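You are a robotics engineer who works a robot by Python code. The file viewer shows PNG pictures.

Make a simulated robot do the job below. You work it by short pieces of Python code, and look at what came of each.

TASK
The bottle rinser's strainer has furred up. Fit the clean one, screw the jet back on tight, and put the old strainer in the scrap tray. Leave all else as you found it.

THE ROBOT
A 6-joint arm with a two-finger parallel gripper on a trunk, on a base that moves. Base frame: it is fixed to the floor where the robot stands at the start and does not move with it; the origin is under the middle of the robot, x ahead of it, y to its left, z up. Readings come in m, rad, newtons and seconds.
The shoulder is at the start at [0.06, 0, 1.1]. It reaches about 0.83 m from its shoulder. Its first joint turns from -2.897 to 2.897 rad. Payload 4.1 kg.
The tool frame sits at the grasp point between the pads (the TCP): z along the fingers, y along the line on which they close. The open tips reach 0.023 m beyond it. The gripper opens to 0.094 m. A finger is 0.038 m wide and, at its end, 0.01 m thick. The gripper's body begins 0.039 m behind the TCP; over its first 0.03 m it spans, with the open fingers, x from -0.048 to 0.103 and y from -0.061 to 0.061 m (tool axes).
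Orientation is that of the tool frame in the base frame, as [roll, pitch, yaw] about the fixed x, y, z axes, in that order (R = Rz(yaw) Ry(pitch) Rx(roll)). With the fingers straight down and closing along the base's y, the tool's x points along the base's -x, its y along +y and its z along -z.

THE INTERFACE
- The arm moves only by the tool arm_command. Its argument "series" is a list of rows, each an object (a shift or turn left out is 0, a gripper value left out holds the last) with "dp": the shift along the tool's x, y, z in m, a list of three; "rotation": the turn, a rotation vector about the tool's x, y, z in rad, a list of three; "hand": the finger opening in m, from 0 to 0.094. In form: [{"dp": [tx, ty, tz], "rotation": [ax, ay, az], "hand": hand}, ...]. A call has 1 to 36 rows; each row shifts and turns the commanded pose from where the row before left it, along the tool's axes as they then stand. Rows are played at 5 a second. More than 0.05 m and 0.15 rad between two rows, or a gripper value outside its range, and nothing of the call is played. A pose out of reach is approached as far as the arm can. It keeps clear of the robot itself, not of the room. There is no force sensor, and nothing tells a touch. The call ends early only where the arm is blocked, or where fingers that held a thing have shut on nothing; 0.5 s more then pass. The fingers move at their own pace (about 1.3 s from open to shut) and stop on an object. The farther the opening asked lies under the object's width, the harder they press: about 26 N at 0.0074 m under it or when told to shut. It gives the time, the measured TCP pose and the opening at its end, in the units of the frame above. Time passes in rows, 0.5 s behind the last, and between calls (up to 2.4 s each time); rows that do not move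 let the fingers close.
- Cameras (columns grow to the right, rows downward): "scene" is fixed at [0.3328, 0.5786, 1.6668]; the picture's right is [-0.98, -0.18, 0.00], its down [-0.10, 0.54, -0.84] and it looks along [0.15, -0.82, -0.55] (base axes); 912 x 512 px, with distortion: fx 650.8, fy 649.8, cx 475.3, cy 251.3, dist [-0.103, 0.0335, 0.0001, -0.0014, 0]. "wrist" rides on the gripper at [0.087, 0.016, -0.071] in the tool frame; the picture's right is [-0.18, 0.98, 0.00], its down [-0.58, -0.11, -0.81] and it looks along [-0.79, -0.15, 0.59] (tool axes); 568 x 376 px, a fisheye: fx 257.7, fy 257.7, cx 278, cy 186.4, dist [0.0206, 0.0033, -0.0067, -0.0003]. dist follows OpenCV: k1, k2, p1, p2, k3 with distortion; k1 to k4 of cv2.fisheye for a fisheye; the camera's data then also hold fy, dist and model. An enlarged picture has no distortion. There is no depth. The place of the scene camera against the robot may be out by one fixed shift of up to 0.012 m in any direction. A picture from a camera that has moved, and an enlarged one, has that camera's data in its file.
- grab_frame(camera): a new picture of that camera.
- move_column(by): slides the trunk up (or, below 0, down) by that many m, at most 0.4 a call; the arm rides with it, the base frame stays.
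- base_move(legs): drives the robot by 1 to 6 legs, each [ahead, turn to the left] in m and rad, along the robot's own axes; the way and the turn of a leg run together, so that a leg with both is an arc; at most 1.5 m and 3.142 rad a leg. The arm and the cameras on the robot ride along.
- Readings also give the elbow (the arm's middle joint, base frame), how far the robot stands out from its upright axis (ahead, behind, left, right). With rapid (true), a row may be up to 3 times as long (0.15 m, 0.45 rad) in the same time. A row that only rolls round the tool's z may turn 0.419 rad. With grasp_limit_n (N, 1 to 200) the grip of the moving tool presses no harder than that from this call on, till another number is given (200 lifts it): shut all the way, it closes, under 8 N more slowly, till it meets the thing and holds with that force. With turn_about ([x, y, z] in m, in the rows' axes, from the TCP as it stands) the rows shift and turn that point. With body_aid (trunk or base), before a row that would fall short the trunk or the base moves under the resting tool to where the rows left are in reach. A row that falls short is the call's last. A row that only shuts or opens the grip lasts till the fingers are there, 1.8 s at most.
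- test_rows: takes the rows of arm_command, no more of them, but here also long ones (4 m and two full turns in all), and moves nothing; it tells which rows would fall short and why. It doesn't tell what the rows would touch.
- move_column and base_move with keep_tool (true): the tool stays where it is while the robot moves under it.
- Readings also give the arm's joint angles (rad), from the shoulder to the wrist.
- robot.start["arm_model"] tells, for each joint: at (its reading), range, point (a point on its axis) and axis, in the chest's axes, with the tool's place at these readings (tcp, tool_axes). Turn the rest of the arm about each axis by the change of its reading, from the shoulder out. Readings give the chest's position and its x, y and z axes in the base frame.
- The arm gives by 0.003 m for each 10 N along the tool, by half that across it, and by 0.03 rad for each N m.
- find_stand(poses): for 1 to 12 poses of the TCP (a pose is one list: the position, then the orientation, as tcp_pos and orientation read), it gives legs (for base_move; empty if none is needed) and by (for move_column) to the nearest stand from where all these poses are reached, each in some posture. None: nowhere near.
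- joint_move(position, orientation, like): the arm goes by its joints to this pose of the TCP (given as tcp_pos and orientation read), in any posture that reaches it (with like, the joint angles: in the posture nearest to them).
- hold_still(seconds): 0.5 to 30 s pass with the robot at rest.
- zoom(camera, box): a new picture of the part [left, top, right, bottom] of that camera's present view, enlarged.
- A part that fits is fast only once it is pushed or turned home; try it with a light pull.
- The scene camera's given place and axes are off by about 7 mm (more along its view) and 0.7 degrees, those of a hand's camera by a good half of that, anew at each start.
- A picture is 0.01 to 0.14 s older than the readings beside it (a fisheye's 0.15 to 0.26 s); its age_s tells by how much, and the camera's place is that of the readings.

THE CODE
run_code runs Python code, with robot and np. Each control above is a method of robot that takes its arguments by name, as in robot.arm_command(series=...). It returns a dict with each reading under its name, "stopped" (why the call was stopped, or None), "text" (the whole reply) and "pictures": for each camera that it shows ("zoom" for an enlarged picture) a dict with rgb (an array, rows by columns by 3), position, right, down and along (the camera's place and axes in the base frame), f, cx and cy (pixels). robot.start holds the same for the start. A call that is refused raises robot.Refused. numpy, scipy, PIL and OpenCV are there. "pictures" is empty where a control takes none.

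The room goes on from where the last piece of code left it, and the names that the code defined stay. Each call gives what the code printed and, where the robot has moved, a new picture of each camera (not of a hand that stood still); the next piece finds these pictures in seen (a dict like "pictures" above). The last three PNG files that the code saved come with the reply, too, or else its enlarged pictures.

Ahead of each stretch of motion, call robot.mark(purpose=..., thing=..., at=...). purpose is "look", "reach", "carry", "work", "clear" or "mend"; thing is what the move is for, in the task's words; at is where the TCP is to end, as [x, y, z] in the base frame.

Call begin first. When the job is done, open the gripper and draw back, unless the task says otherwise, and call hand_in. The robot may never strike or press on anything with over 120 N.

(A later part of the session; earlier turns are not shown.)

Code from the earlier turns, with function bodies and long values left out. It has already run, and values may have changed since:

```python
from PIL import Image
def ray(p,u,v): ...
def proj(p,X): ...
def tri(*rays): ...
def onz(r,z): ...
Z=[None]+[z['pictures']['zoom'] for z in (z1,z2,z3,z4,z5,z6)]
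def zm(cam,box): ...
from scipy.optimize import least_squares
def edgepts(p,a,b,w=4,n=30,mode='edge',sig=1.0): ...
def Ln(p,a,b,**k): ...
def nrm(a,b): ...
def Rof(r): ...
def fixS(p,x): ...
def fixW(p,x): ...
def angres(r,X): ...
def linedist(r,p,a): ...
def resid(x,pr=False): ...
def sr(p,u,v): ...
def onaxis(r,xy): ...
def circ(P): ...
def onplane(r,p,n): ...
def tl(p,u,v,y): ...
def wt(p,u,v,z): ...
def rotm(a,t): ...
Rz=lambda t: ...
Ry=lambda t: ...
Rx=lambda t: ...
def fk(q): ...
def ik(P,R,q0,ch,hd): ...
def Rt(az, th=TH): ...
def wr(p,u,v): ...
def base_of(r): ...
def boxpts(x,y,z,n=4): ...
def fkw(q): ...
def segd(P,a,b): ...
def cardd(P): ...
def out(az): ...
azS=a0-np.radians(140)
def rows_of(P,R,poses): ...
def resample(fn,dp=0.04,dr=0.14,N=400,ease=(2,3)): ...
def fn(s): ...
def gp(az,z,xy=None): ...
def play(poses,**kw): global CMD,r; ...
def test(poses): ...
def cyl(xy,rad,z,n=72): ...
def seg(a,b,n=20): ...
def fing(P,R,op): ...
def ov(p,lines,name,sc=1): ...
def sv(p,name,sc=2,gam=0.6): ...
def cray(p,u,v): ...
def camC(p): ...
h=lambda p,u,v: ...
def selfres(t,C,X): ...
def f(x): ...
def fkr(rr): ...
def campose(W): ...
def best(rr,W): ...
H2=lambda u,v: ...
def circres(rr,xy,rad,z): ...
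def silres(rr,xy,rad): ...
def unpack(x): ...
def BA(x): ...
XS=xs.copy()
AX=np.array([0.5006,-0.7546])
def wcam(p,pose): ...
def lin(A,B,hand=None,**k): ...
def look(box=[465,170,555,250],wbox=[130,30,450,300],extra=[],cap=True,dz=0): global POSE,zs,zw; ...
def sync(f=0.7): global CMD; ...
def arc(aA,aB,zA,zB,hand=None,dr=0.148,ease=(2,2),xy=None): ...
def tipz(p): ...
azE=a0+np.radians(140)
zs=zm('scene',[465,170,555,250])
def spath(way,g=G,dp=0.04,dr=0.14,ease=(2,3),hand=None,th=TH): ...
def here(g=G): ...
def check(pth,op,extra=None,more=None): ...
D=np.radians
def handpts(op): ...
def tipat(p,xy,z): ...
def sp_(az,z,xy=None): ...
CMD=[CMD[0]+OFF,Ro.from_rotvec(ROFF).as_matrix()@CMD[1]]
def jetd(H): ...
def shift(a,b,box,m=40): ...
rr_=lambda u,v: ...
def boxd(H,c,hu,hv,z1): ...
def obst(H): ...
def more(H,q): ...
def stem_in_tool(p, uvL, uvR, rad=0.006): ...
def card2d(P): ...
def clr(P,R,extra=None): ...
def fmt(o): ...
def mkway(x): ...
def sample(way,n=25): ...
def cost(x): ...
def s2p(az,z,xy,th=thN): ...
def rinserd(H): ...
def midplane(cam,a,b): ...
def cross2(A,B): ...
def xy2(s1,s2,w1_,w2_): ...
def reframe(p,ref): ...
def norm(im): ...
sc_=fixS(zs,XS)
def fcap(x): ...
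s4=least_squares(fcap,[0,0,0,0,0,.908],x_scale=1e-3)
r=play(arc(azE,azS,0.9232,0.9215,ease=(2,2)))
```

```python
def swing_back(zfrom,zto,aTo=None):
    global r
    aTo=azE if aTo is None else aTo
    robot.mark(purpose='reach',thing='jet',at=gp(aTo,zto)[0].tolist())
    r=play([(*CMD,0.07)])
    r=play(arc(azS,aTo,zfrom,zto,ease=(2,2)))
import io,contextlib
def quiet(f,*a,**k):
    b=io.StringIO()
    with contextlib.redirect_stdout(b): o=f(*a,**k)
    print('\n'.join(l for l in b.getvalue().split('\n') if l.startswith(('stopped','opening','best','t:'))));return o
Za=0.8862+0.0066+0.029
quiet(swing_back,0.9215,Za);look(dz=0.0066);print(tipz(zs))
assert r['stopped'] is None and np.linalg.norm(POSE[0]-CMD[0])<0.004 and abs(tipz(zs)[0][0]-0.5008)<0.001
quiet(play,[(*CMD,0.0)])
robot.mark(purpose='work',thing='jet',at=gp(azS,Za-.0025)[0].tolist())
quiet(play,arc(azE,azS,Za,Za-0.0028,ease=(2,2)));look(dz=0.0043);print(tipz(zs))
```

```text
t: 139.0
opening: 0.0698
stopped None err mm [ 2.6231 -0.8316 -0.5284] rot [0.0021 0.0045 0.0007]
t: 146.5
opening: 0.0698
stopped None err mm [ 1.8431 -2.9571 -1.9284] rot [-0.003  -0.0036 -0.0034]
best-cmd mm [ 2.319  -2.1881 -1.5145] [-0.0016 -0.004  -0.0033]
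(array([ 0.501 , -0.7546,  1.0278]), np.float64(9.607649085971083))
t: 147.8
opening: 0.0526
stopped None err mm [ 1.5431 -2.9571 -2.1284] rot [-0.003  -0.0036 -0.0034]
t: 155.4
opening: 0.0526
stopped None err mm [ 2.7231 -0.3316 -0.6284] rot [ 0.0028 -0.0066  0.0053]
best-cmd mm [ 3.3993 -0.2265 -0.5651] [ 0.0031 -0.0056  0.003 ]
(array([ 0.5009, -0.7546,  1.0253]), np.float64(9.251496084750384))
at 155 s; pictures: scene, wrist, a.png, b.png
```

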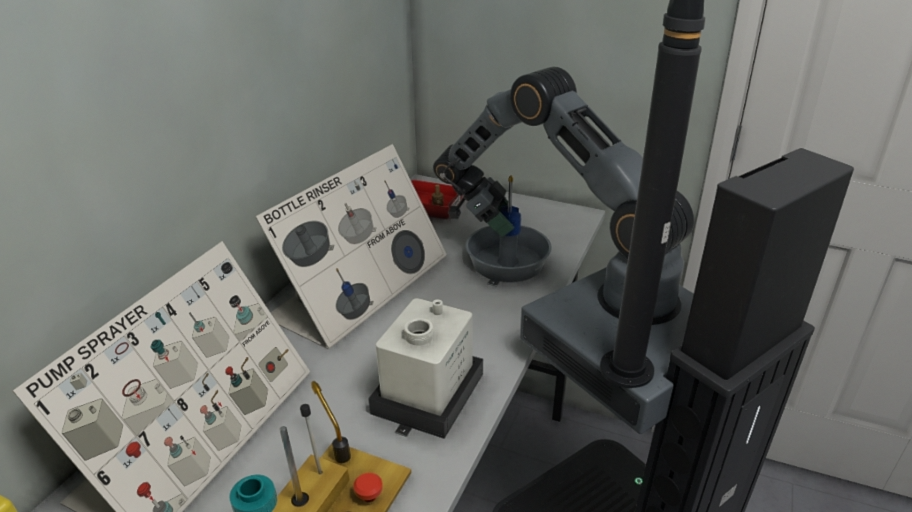

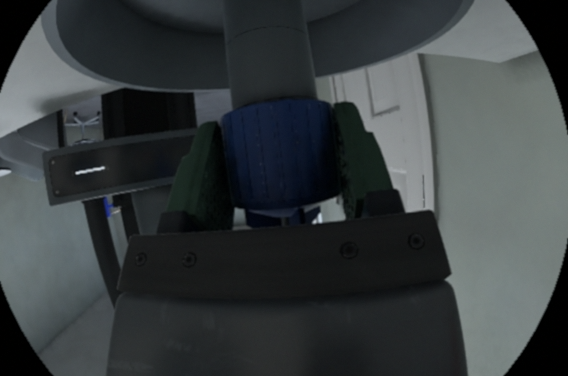

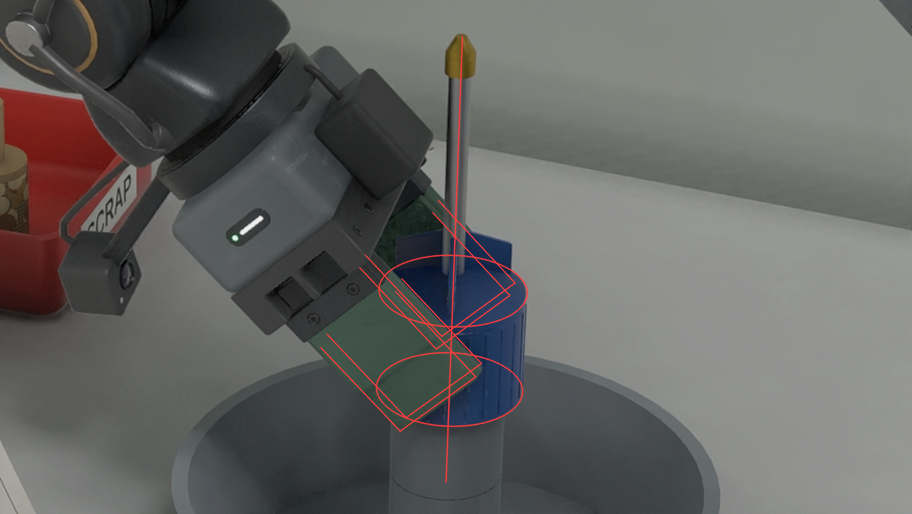

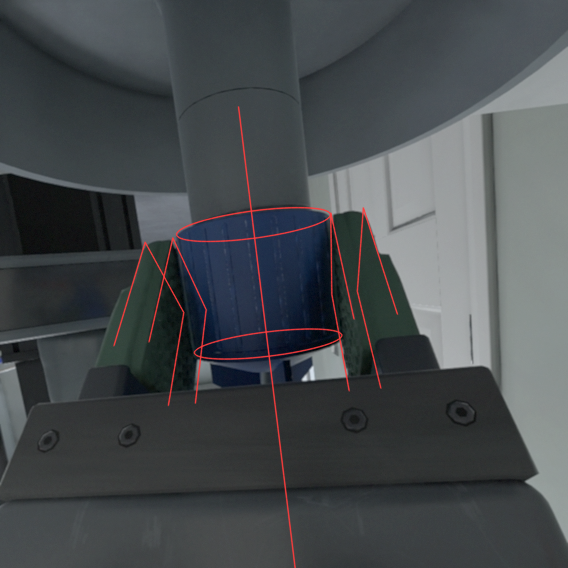

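```python
Zb=0.8862+0.0043+0.0295
robot.mark(purpose='reach',thing='jet',at=gp(azE,Zb)[0].tolist())
quiet(play,[(*CMD,0.07)])
CMD[0]=CMD[0]+np.array([0.0008,-0.0012,0])
quiet(play,arc(azS,azE,Za-0.0028,Zb,ease=(2,2)));look(dz=0.0043);print(tipz(zs))
assert r['stopped'] is None and np.linalg.norm(POSE[0]-CMD[0])<0.0045 and abs(tipz(zs)[0][0]-0.5008)<0.001
quiet(play,[(*CMD,0.0)])
robot.mark(purpose='work',thing='jet',at=gp(azS,Zb-.0025)[0].tolist())
quiet(play,arc(azE,azS,Zb,Zb-0.0026,ease=(2,2)));look(dz=0.002);print(tipz(zs))
```

```text
t: 156.2
opening: 0.0697
stopped None err mm [ 1.7231 -1.3316 -2.3284] rot [ 0.0012  0.0005 -0.0006]
t: 163.9
opening: 0.0697
stopped None err mm [ 1.2431 -1.8571 -3.0284] rot [-0.0004 -0.0005 -0.0036]
best-cmd mm [ 1.6665 -1.1022 -1.8779] [-0.0014 -0.0003 -0.0033]
(array([ 0.501 , -0.7546,  1.0255]), np.float64(9.619487263560996))
t: 165.2
opening: 0.0535
stopped None err mm [ 1.2431 -1.4571 -3.0284] rot [-0.0002 -0.0019 -0.005 ]
t: 172.8
opening: 0.0535
stopped None err mm [ 0.8231 -0.3316 -2.5284] rot [ 0.003  -0.0046  0.0013]
best-cmd mm [ 2.1741 -0.2317 -1.4969] [ 0.0028 -0.0038  0.0017]
(array([ 0.501 , -0.7545,  1.0229]), np.float64(9.263891174240255))
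at 173 s; pictures: scene, wrist, a.png, b.png
```

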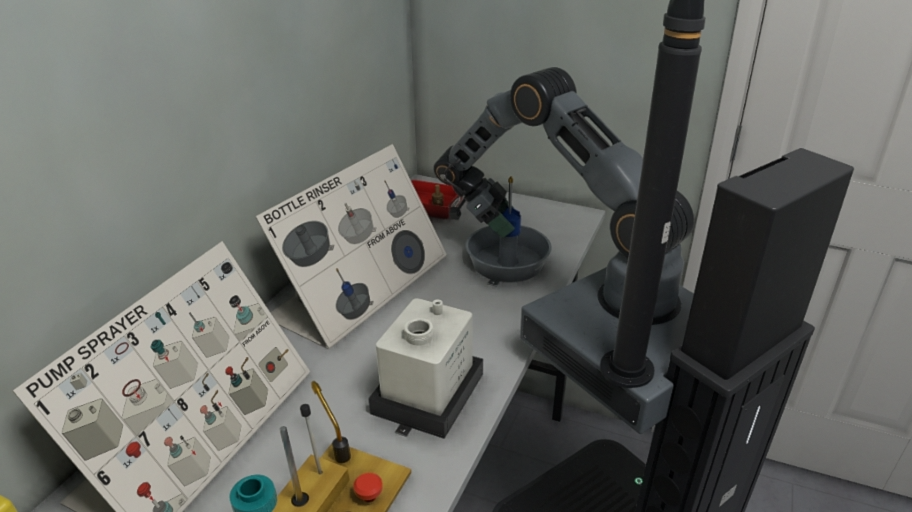

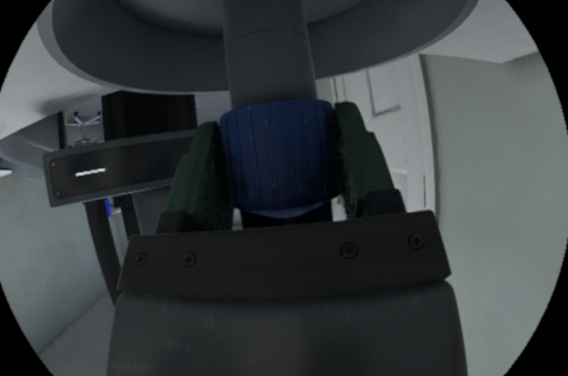

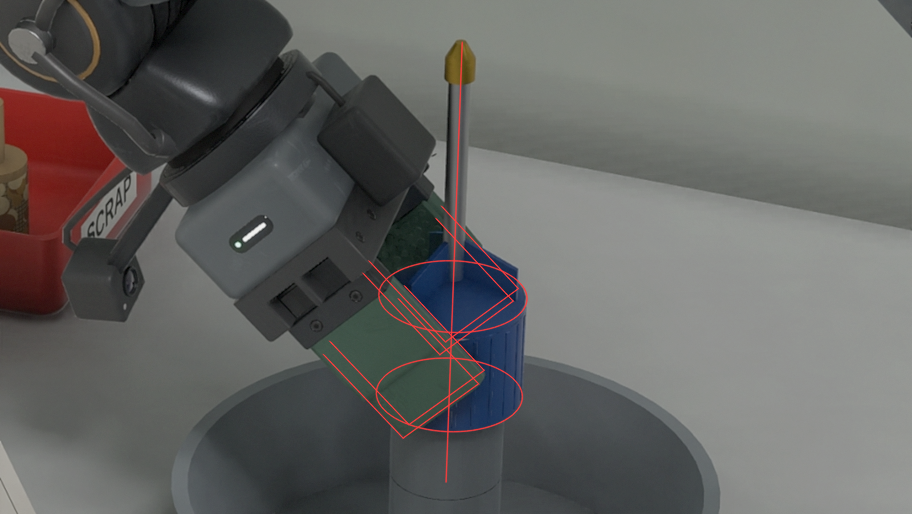

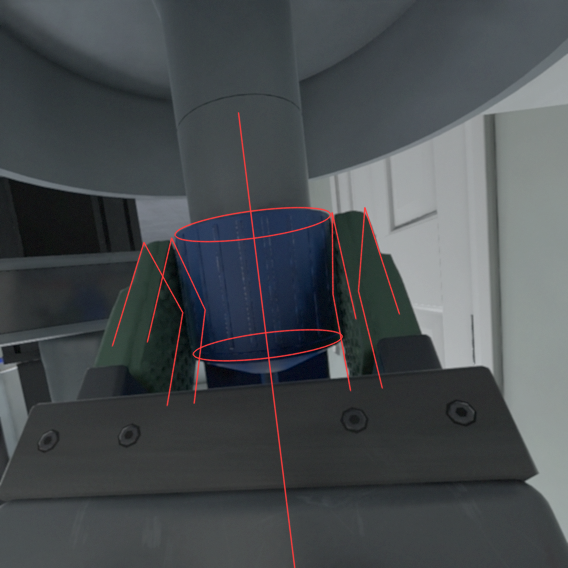

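```python
Zc_=0.8862+0.0019+0.030
robot.mark(purpose='reach',thing='jet',at=gp(azE,Zc_)[0].tolist())
quiet(play,[(*CMD,0.07)])
quiet(play,arc(azS,azE,Zb-0.0026,Zc_,ease=(2,2)));look(dz=0.002);print(tipz(zs))
assert r['stopped'] is None and np.linalg.norm(POSE[0]-CMD[0])<0.0045 and abs(tipz(zs)[0][0]-0.5008)<0.001
quiet(play,[(*CMD,0.0)]);WC=[190,70,370,240];zw_g=zm('wrist',WC)
aN=azE-D(220)
robot.mark(purpose='work',thing='jet',at=gp(azE-D(250),Zc_-.002)[0].tolist())
quiet(play,arc(azE,aN,Zc_,Zc_-0.0021,ease=(2,2)));look(dz=0.0,wbox=WC);print(tipz(zs))
Image.fromarray(np.hstack([norm(p['rgb']) for p in (zw_g,zw)])).save('b.png')
```

```text
t: 173.6
opening: 0.0704
stopped None err mm [ 1.1231 -0.2316 -4.4284] rot [ 0.0017 -0.0025  0.0027]
t: 181.1
opening: 0.0704
stopped None err mm [ 1.5431 -0.5571 -3.8284] rot [-0.0013 -0.0013 -0.0033]
best-cmd mm [ 1.432  -0.5512 -2.5929] [-0.0019 -0.002  -0.0044]
(array([ 0.501 , -0.7546,  1.0231]), np.float64(9.541172474177362))
t: 182.4
opening: 0.0526
stopped None err mm [ 1.5431 -0.5571 -3.9284] rot [-0.0002 -0.0019 -0.005 ]
t: 188.3
opening: 0.0526
stopped None err mm [ 2.2827  0.9805 -2.3284] rot [0.0034 0.0025 0.0034]
best-cmd mm [ 2.1412  0.3496 -1.8149] [0.0033 0.0024 0.0032]
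(array([ 0.501 , -0.7546,  1.0211]), np.float64(9.29514141103533))
at 188 s; pictures: scene, wrist, a.png, b.png
```

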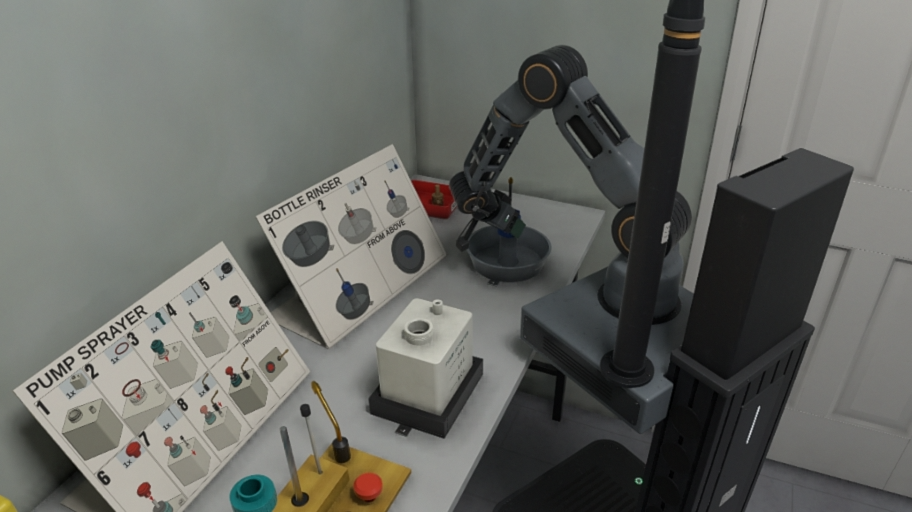

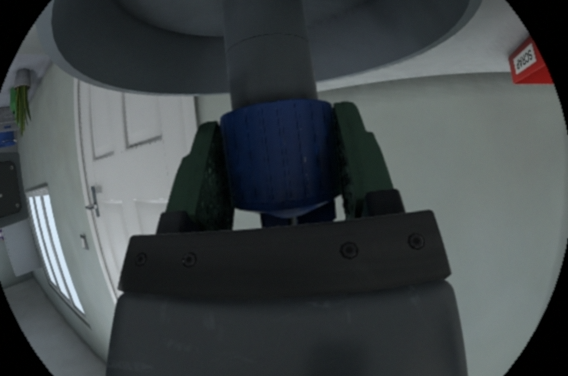

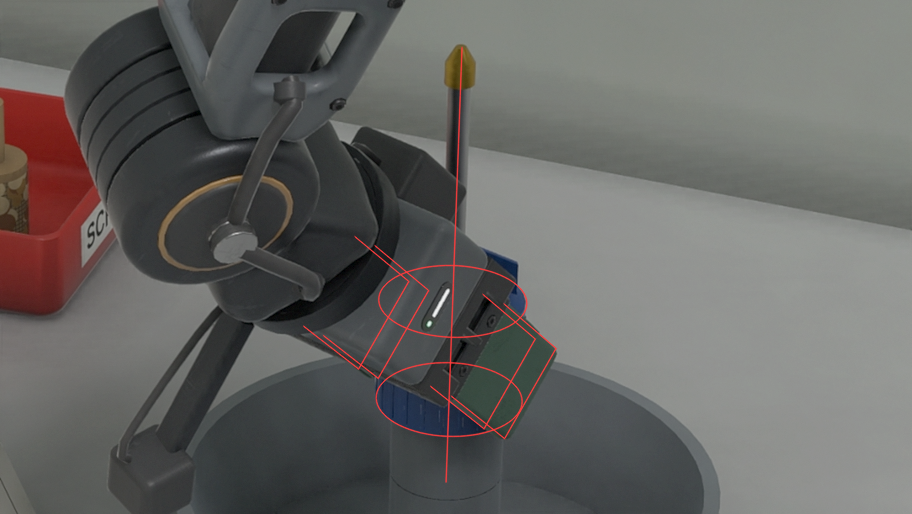

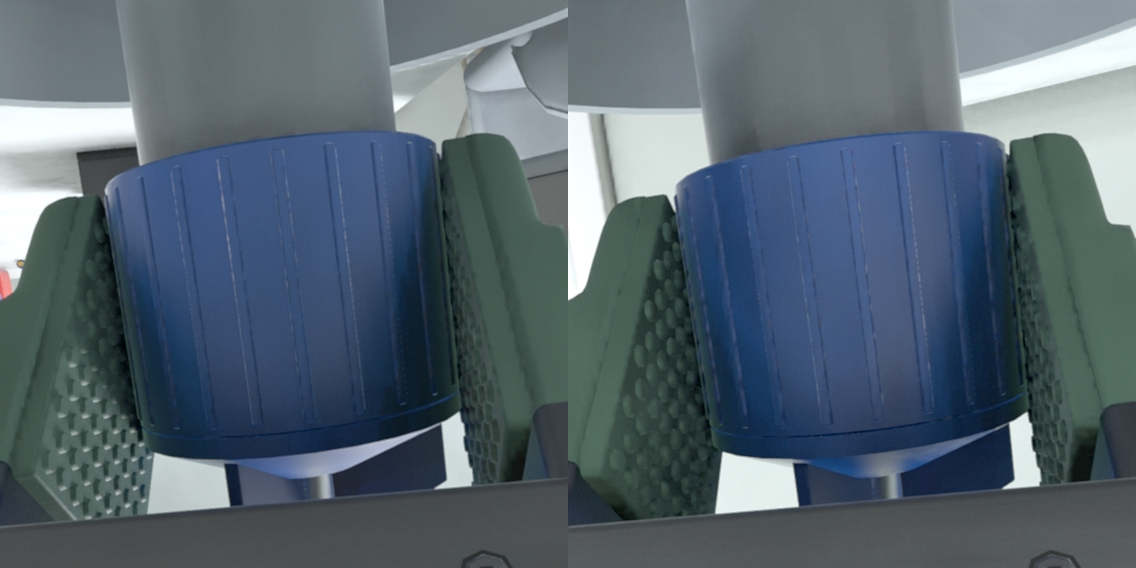

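```python
zw_a=zw;aN2=azE-D(250)
quiet(play,arc(aN,aN2,Zc_-0.0021,Zc_-0.0024,dr=0.06,ease=(0,1)));look(dz=0.0,wbox=WC);print(tipz(zs))
Image.fromarray(np.hstack([norm(p['rgb']) for p in (zw_a,zw)])).save('b.png')
```

```text
t: 190.5
opening: 0.0535
stopped None err mm [ 0.4122 -0.8596 -3.6284] rot [0.0007 0.001  0.0308]
best-cmd mm [ 1.0061 -0.1304 -2.0769] [0.0006 0.0009 0.0302]
(array([ 0.501 , -0.7546,  1.0208]), np.float64(9.358735065100271))
at 190 s; pictures: scene, wrist, a.png, b.png
```

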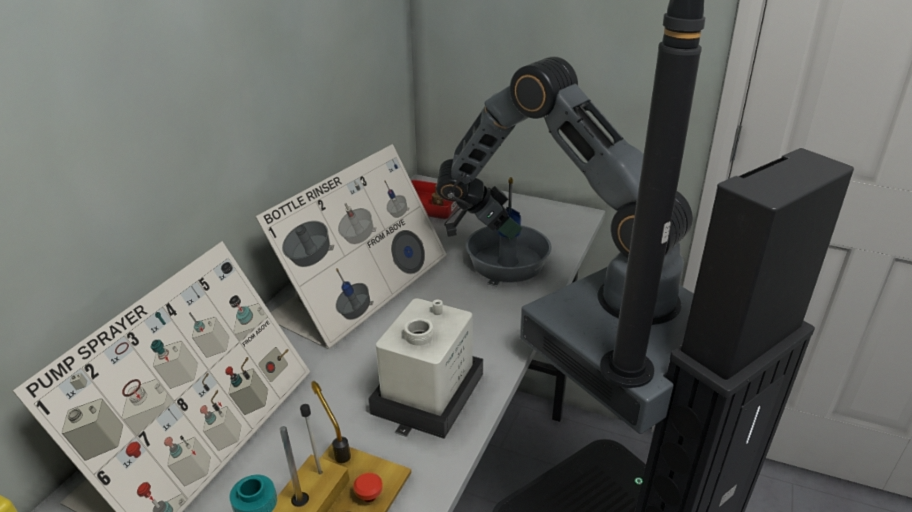

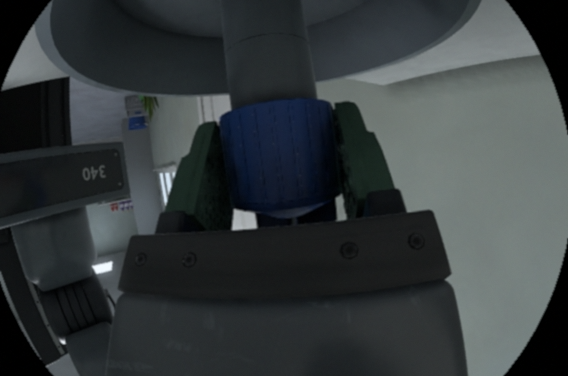

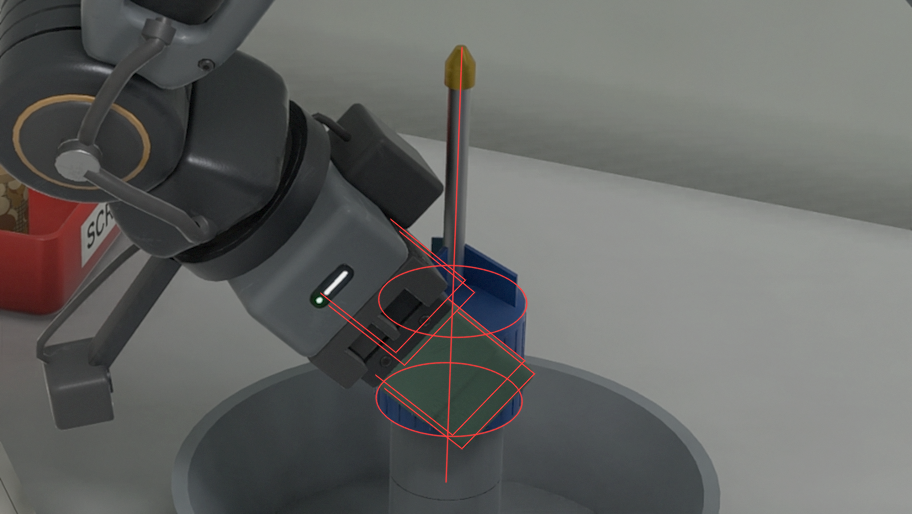

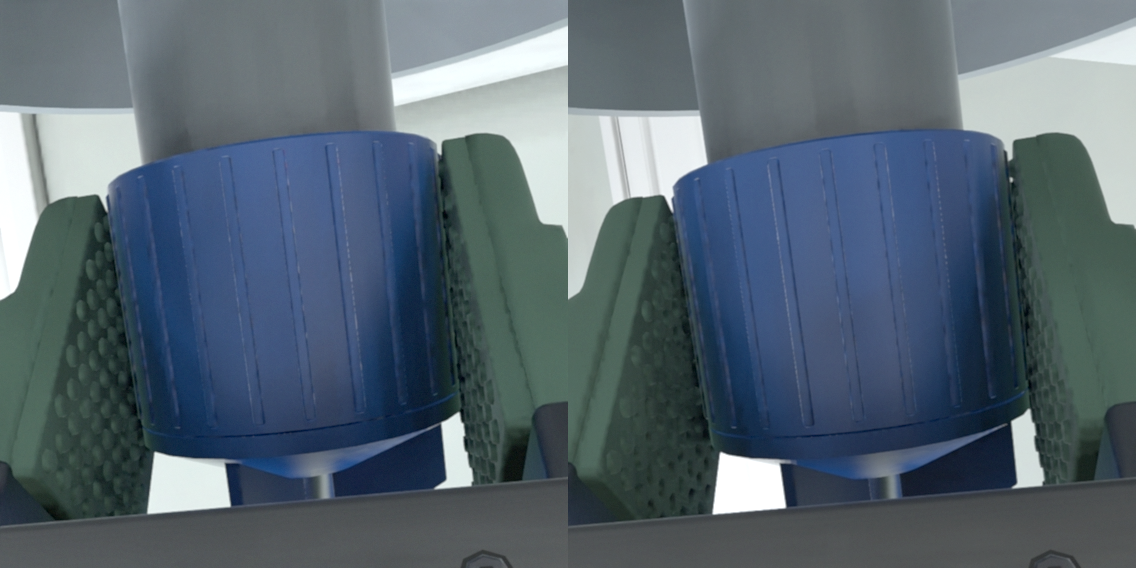

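```python
zs_b=zm('scene',[492,196,528,232]);zw_b=zw;aN3=azE-D(255)
quiet(play,[gp(azE-D(252.5),Zc_-0.0028),gp(aN3,Zc_-0.003)])
zs_c=zm('scene',[492,196,528,232]);zw_c=zm('wrist',WC)
Image.fromarray(np.hstack([norm(p['rgb'][:,200:720]) for p in (zs_b,zs_c)])).save('a.png')
Image.fromarray(np.hstack([norm(p['rgb']) for p in (zw_b,zw_c)])).save('b.png')
u,v=proj(fixS(zs_b,XS),[0.478,-0.748,0.938])[0].astype(int);print(u,v,shift(zs_b,zs_c,(u-30,v-50,u+40,v+20),15))
```

```text
t: 191.1
opening: 0.0536
stopped None err mm [ 3.766  -0.2684 -2.4284] rot [-0.0006  0.0004  0.0257]
583 272 (np.float64(0.01613340899348259), np.float64(-0.01872115768492222), np.float32(0.9996504))
at 191 s; pictures: scene, wrist, a.png, b.png
```

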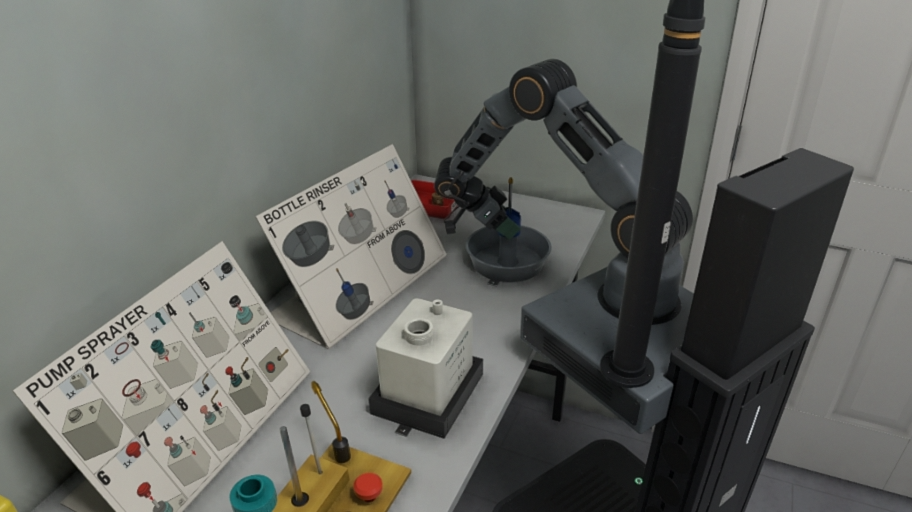

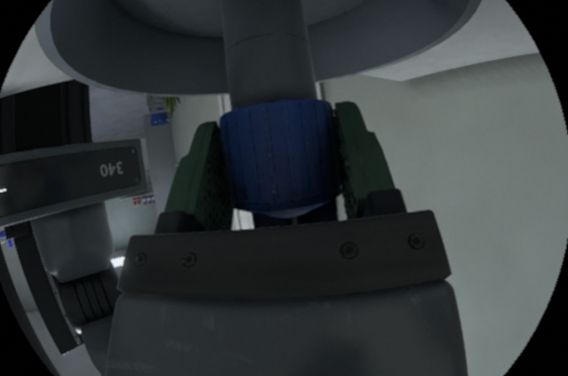

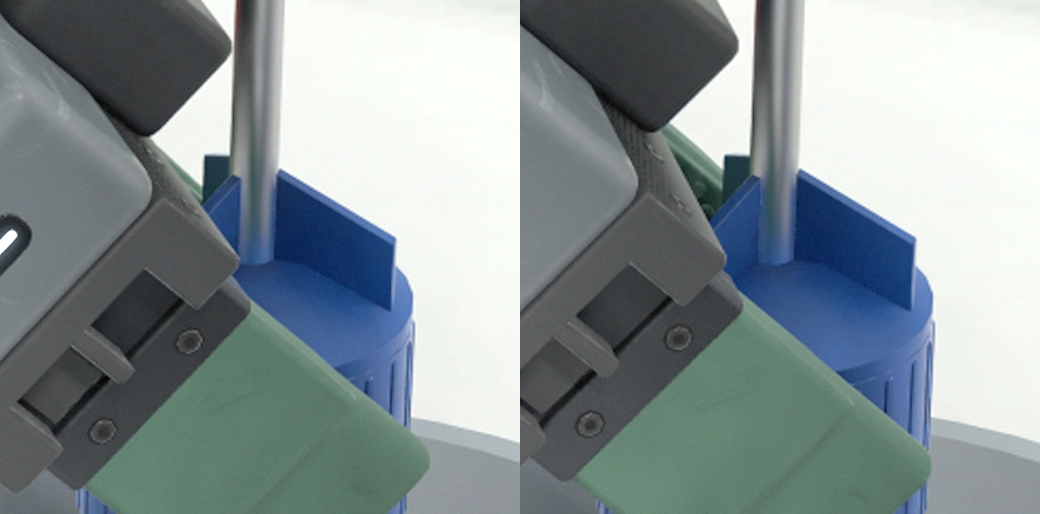

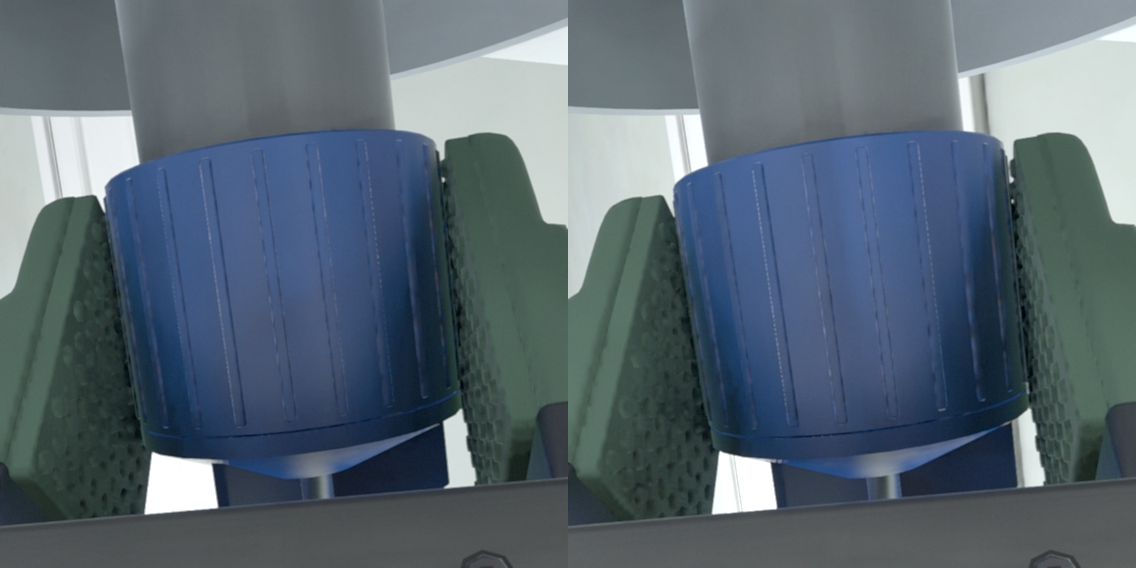

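```python
h0=np.array(here());o_=out(aN3)
way=[h0,h0+np.r_[0.024*o_+[0,0,.04],0],h0+np.r_[0.04*o_+[0,0.0,.13],0],h0+np.r_[0.03*o_+[0,0.05,.22],0.25]]
pth=spath(way,dp=0.035,ease=(2,2),hand=0.094)
c=np.array([[cardd(handpts(.094)@p[1].T+p[0]).min(),segd(handpts(.085)@p[1].T+p[0],[*AX,.9],[*AX,1.03]).min()] for p in pth]);print(c.T.round(3));t=test(pth);print(t)
assert c[:,0].min()>0.015 and c[:,1].min()>0.012 and t.startswith('every')
robot.mark(purpose='clear',thing='jet',at=pth[-1][0].tolist())
quiet(play,[(*CMD,0.08)]+pth)
zs=zm('scene',[470,170,550,260]);print(tipz(zs),tipz(Z[5]))
Image.fromarray(np.hstack([norm(p['rgb'][:,200:720]) for p in (Z[5],zs)])).save('a.png')
f1=zm('scene',[395,160,485,235]);sv(f1,'b.png',1,0.8)
f2=zm('scene',[220,360,440,512]);Image.fromarray(np.vstack([norm(p['rgb']) for p in (Z[3],f2)])).save('c.png')
```

```text
[[0.059 0.061 0.07  0.083 0.099 0.122 0.151 0.174 0.186]
 [0.019 0.031 0.043 0.044 0.049 0.062 0.079 0.094 0.102]]
every row is in reach
t: 194.2
opening: 0.0933
stopped None err mm [ 0.7527 -0.5559 -3.2284] rot [-0.0023  0.004   0.0008]
(array([ 0.5009, -0.7546,  1.021 ]), np.float64(9.186802336248984)) (array([ 0.5009, -0.7546,  1.021 ]), np.float64(9.195060211264629))
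at 194 s; pictures: scene, wrist, a.png, b.png, c.png
```

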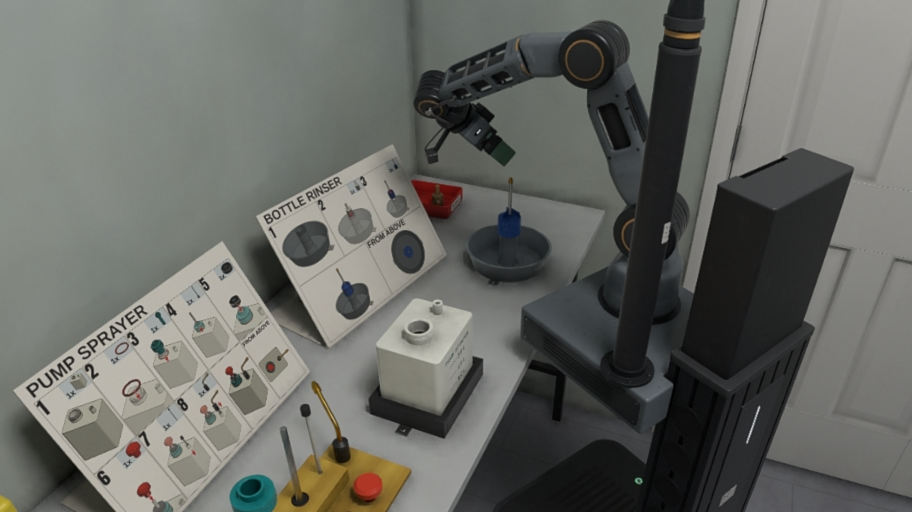

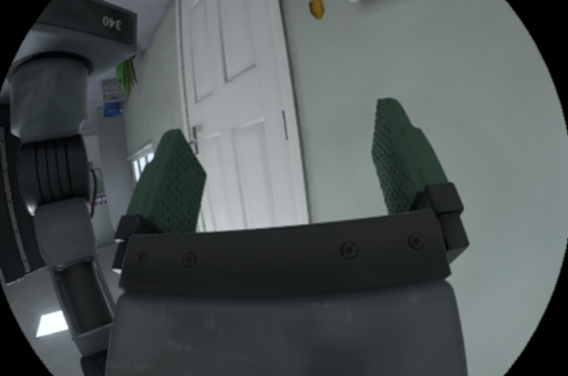

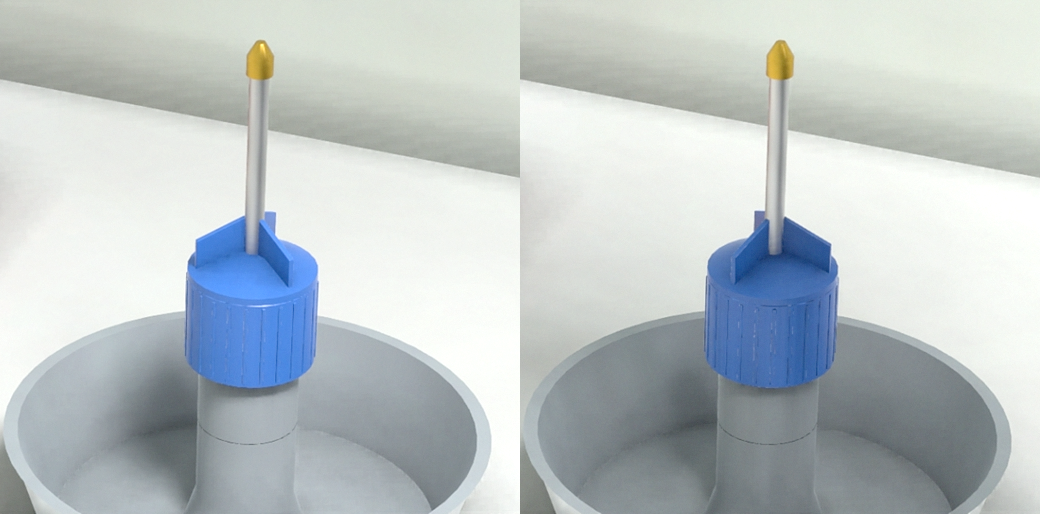

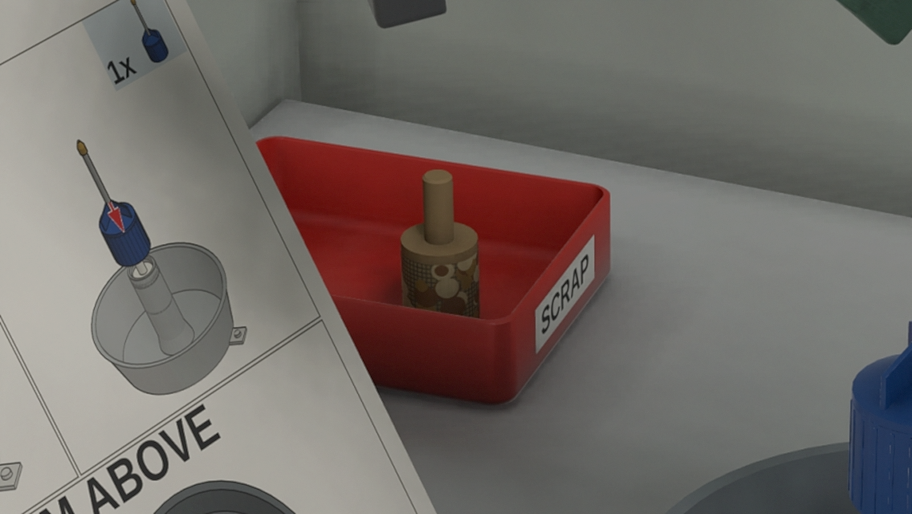

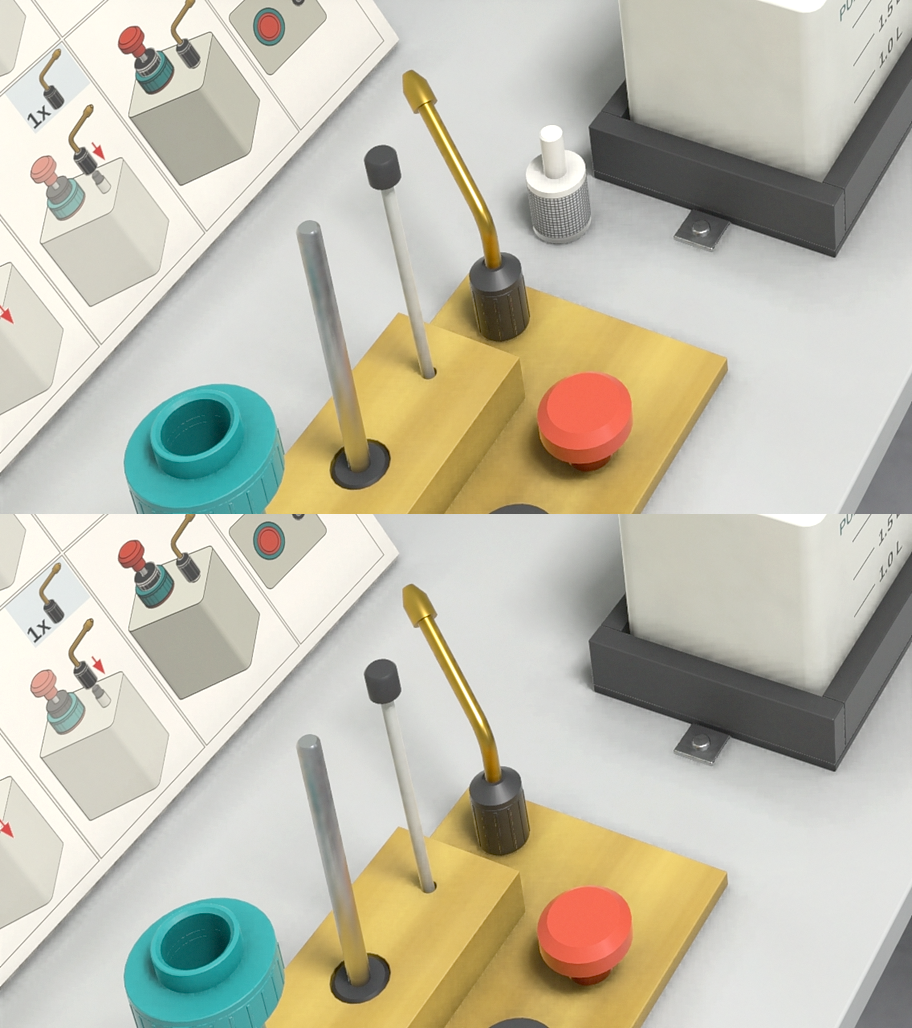

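Request:
hand_in()

```text
Handed in.
```

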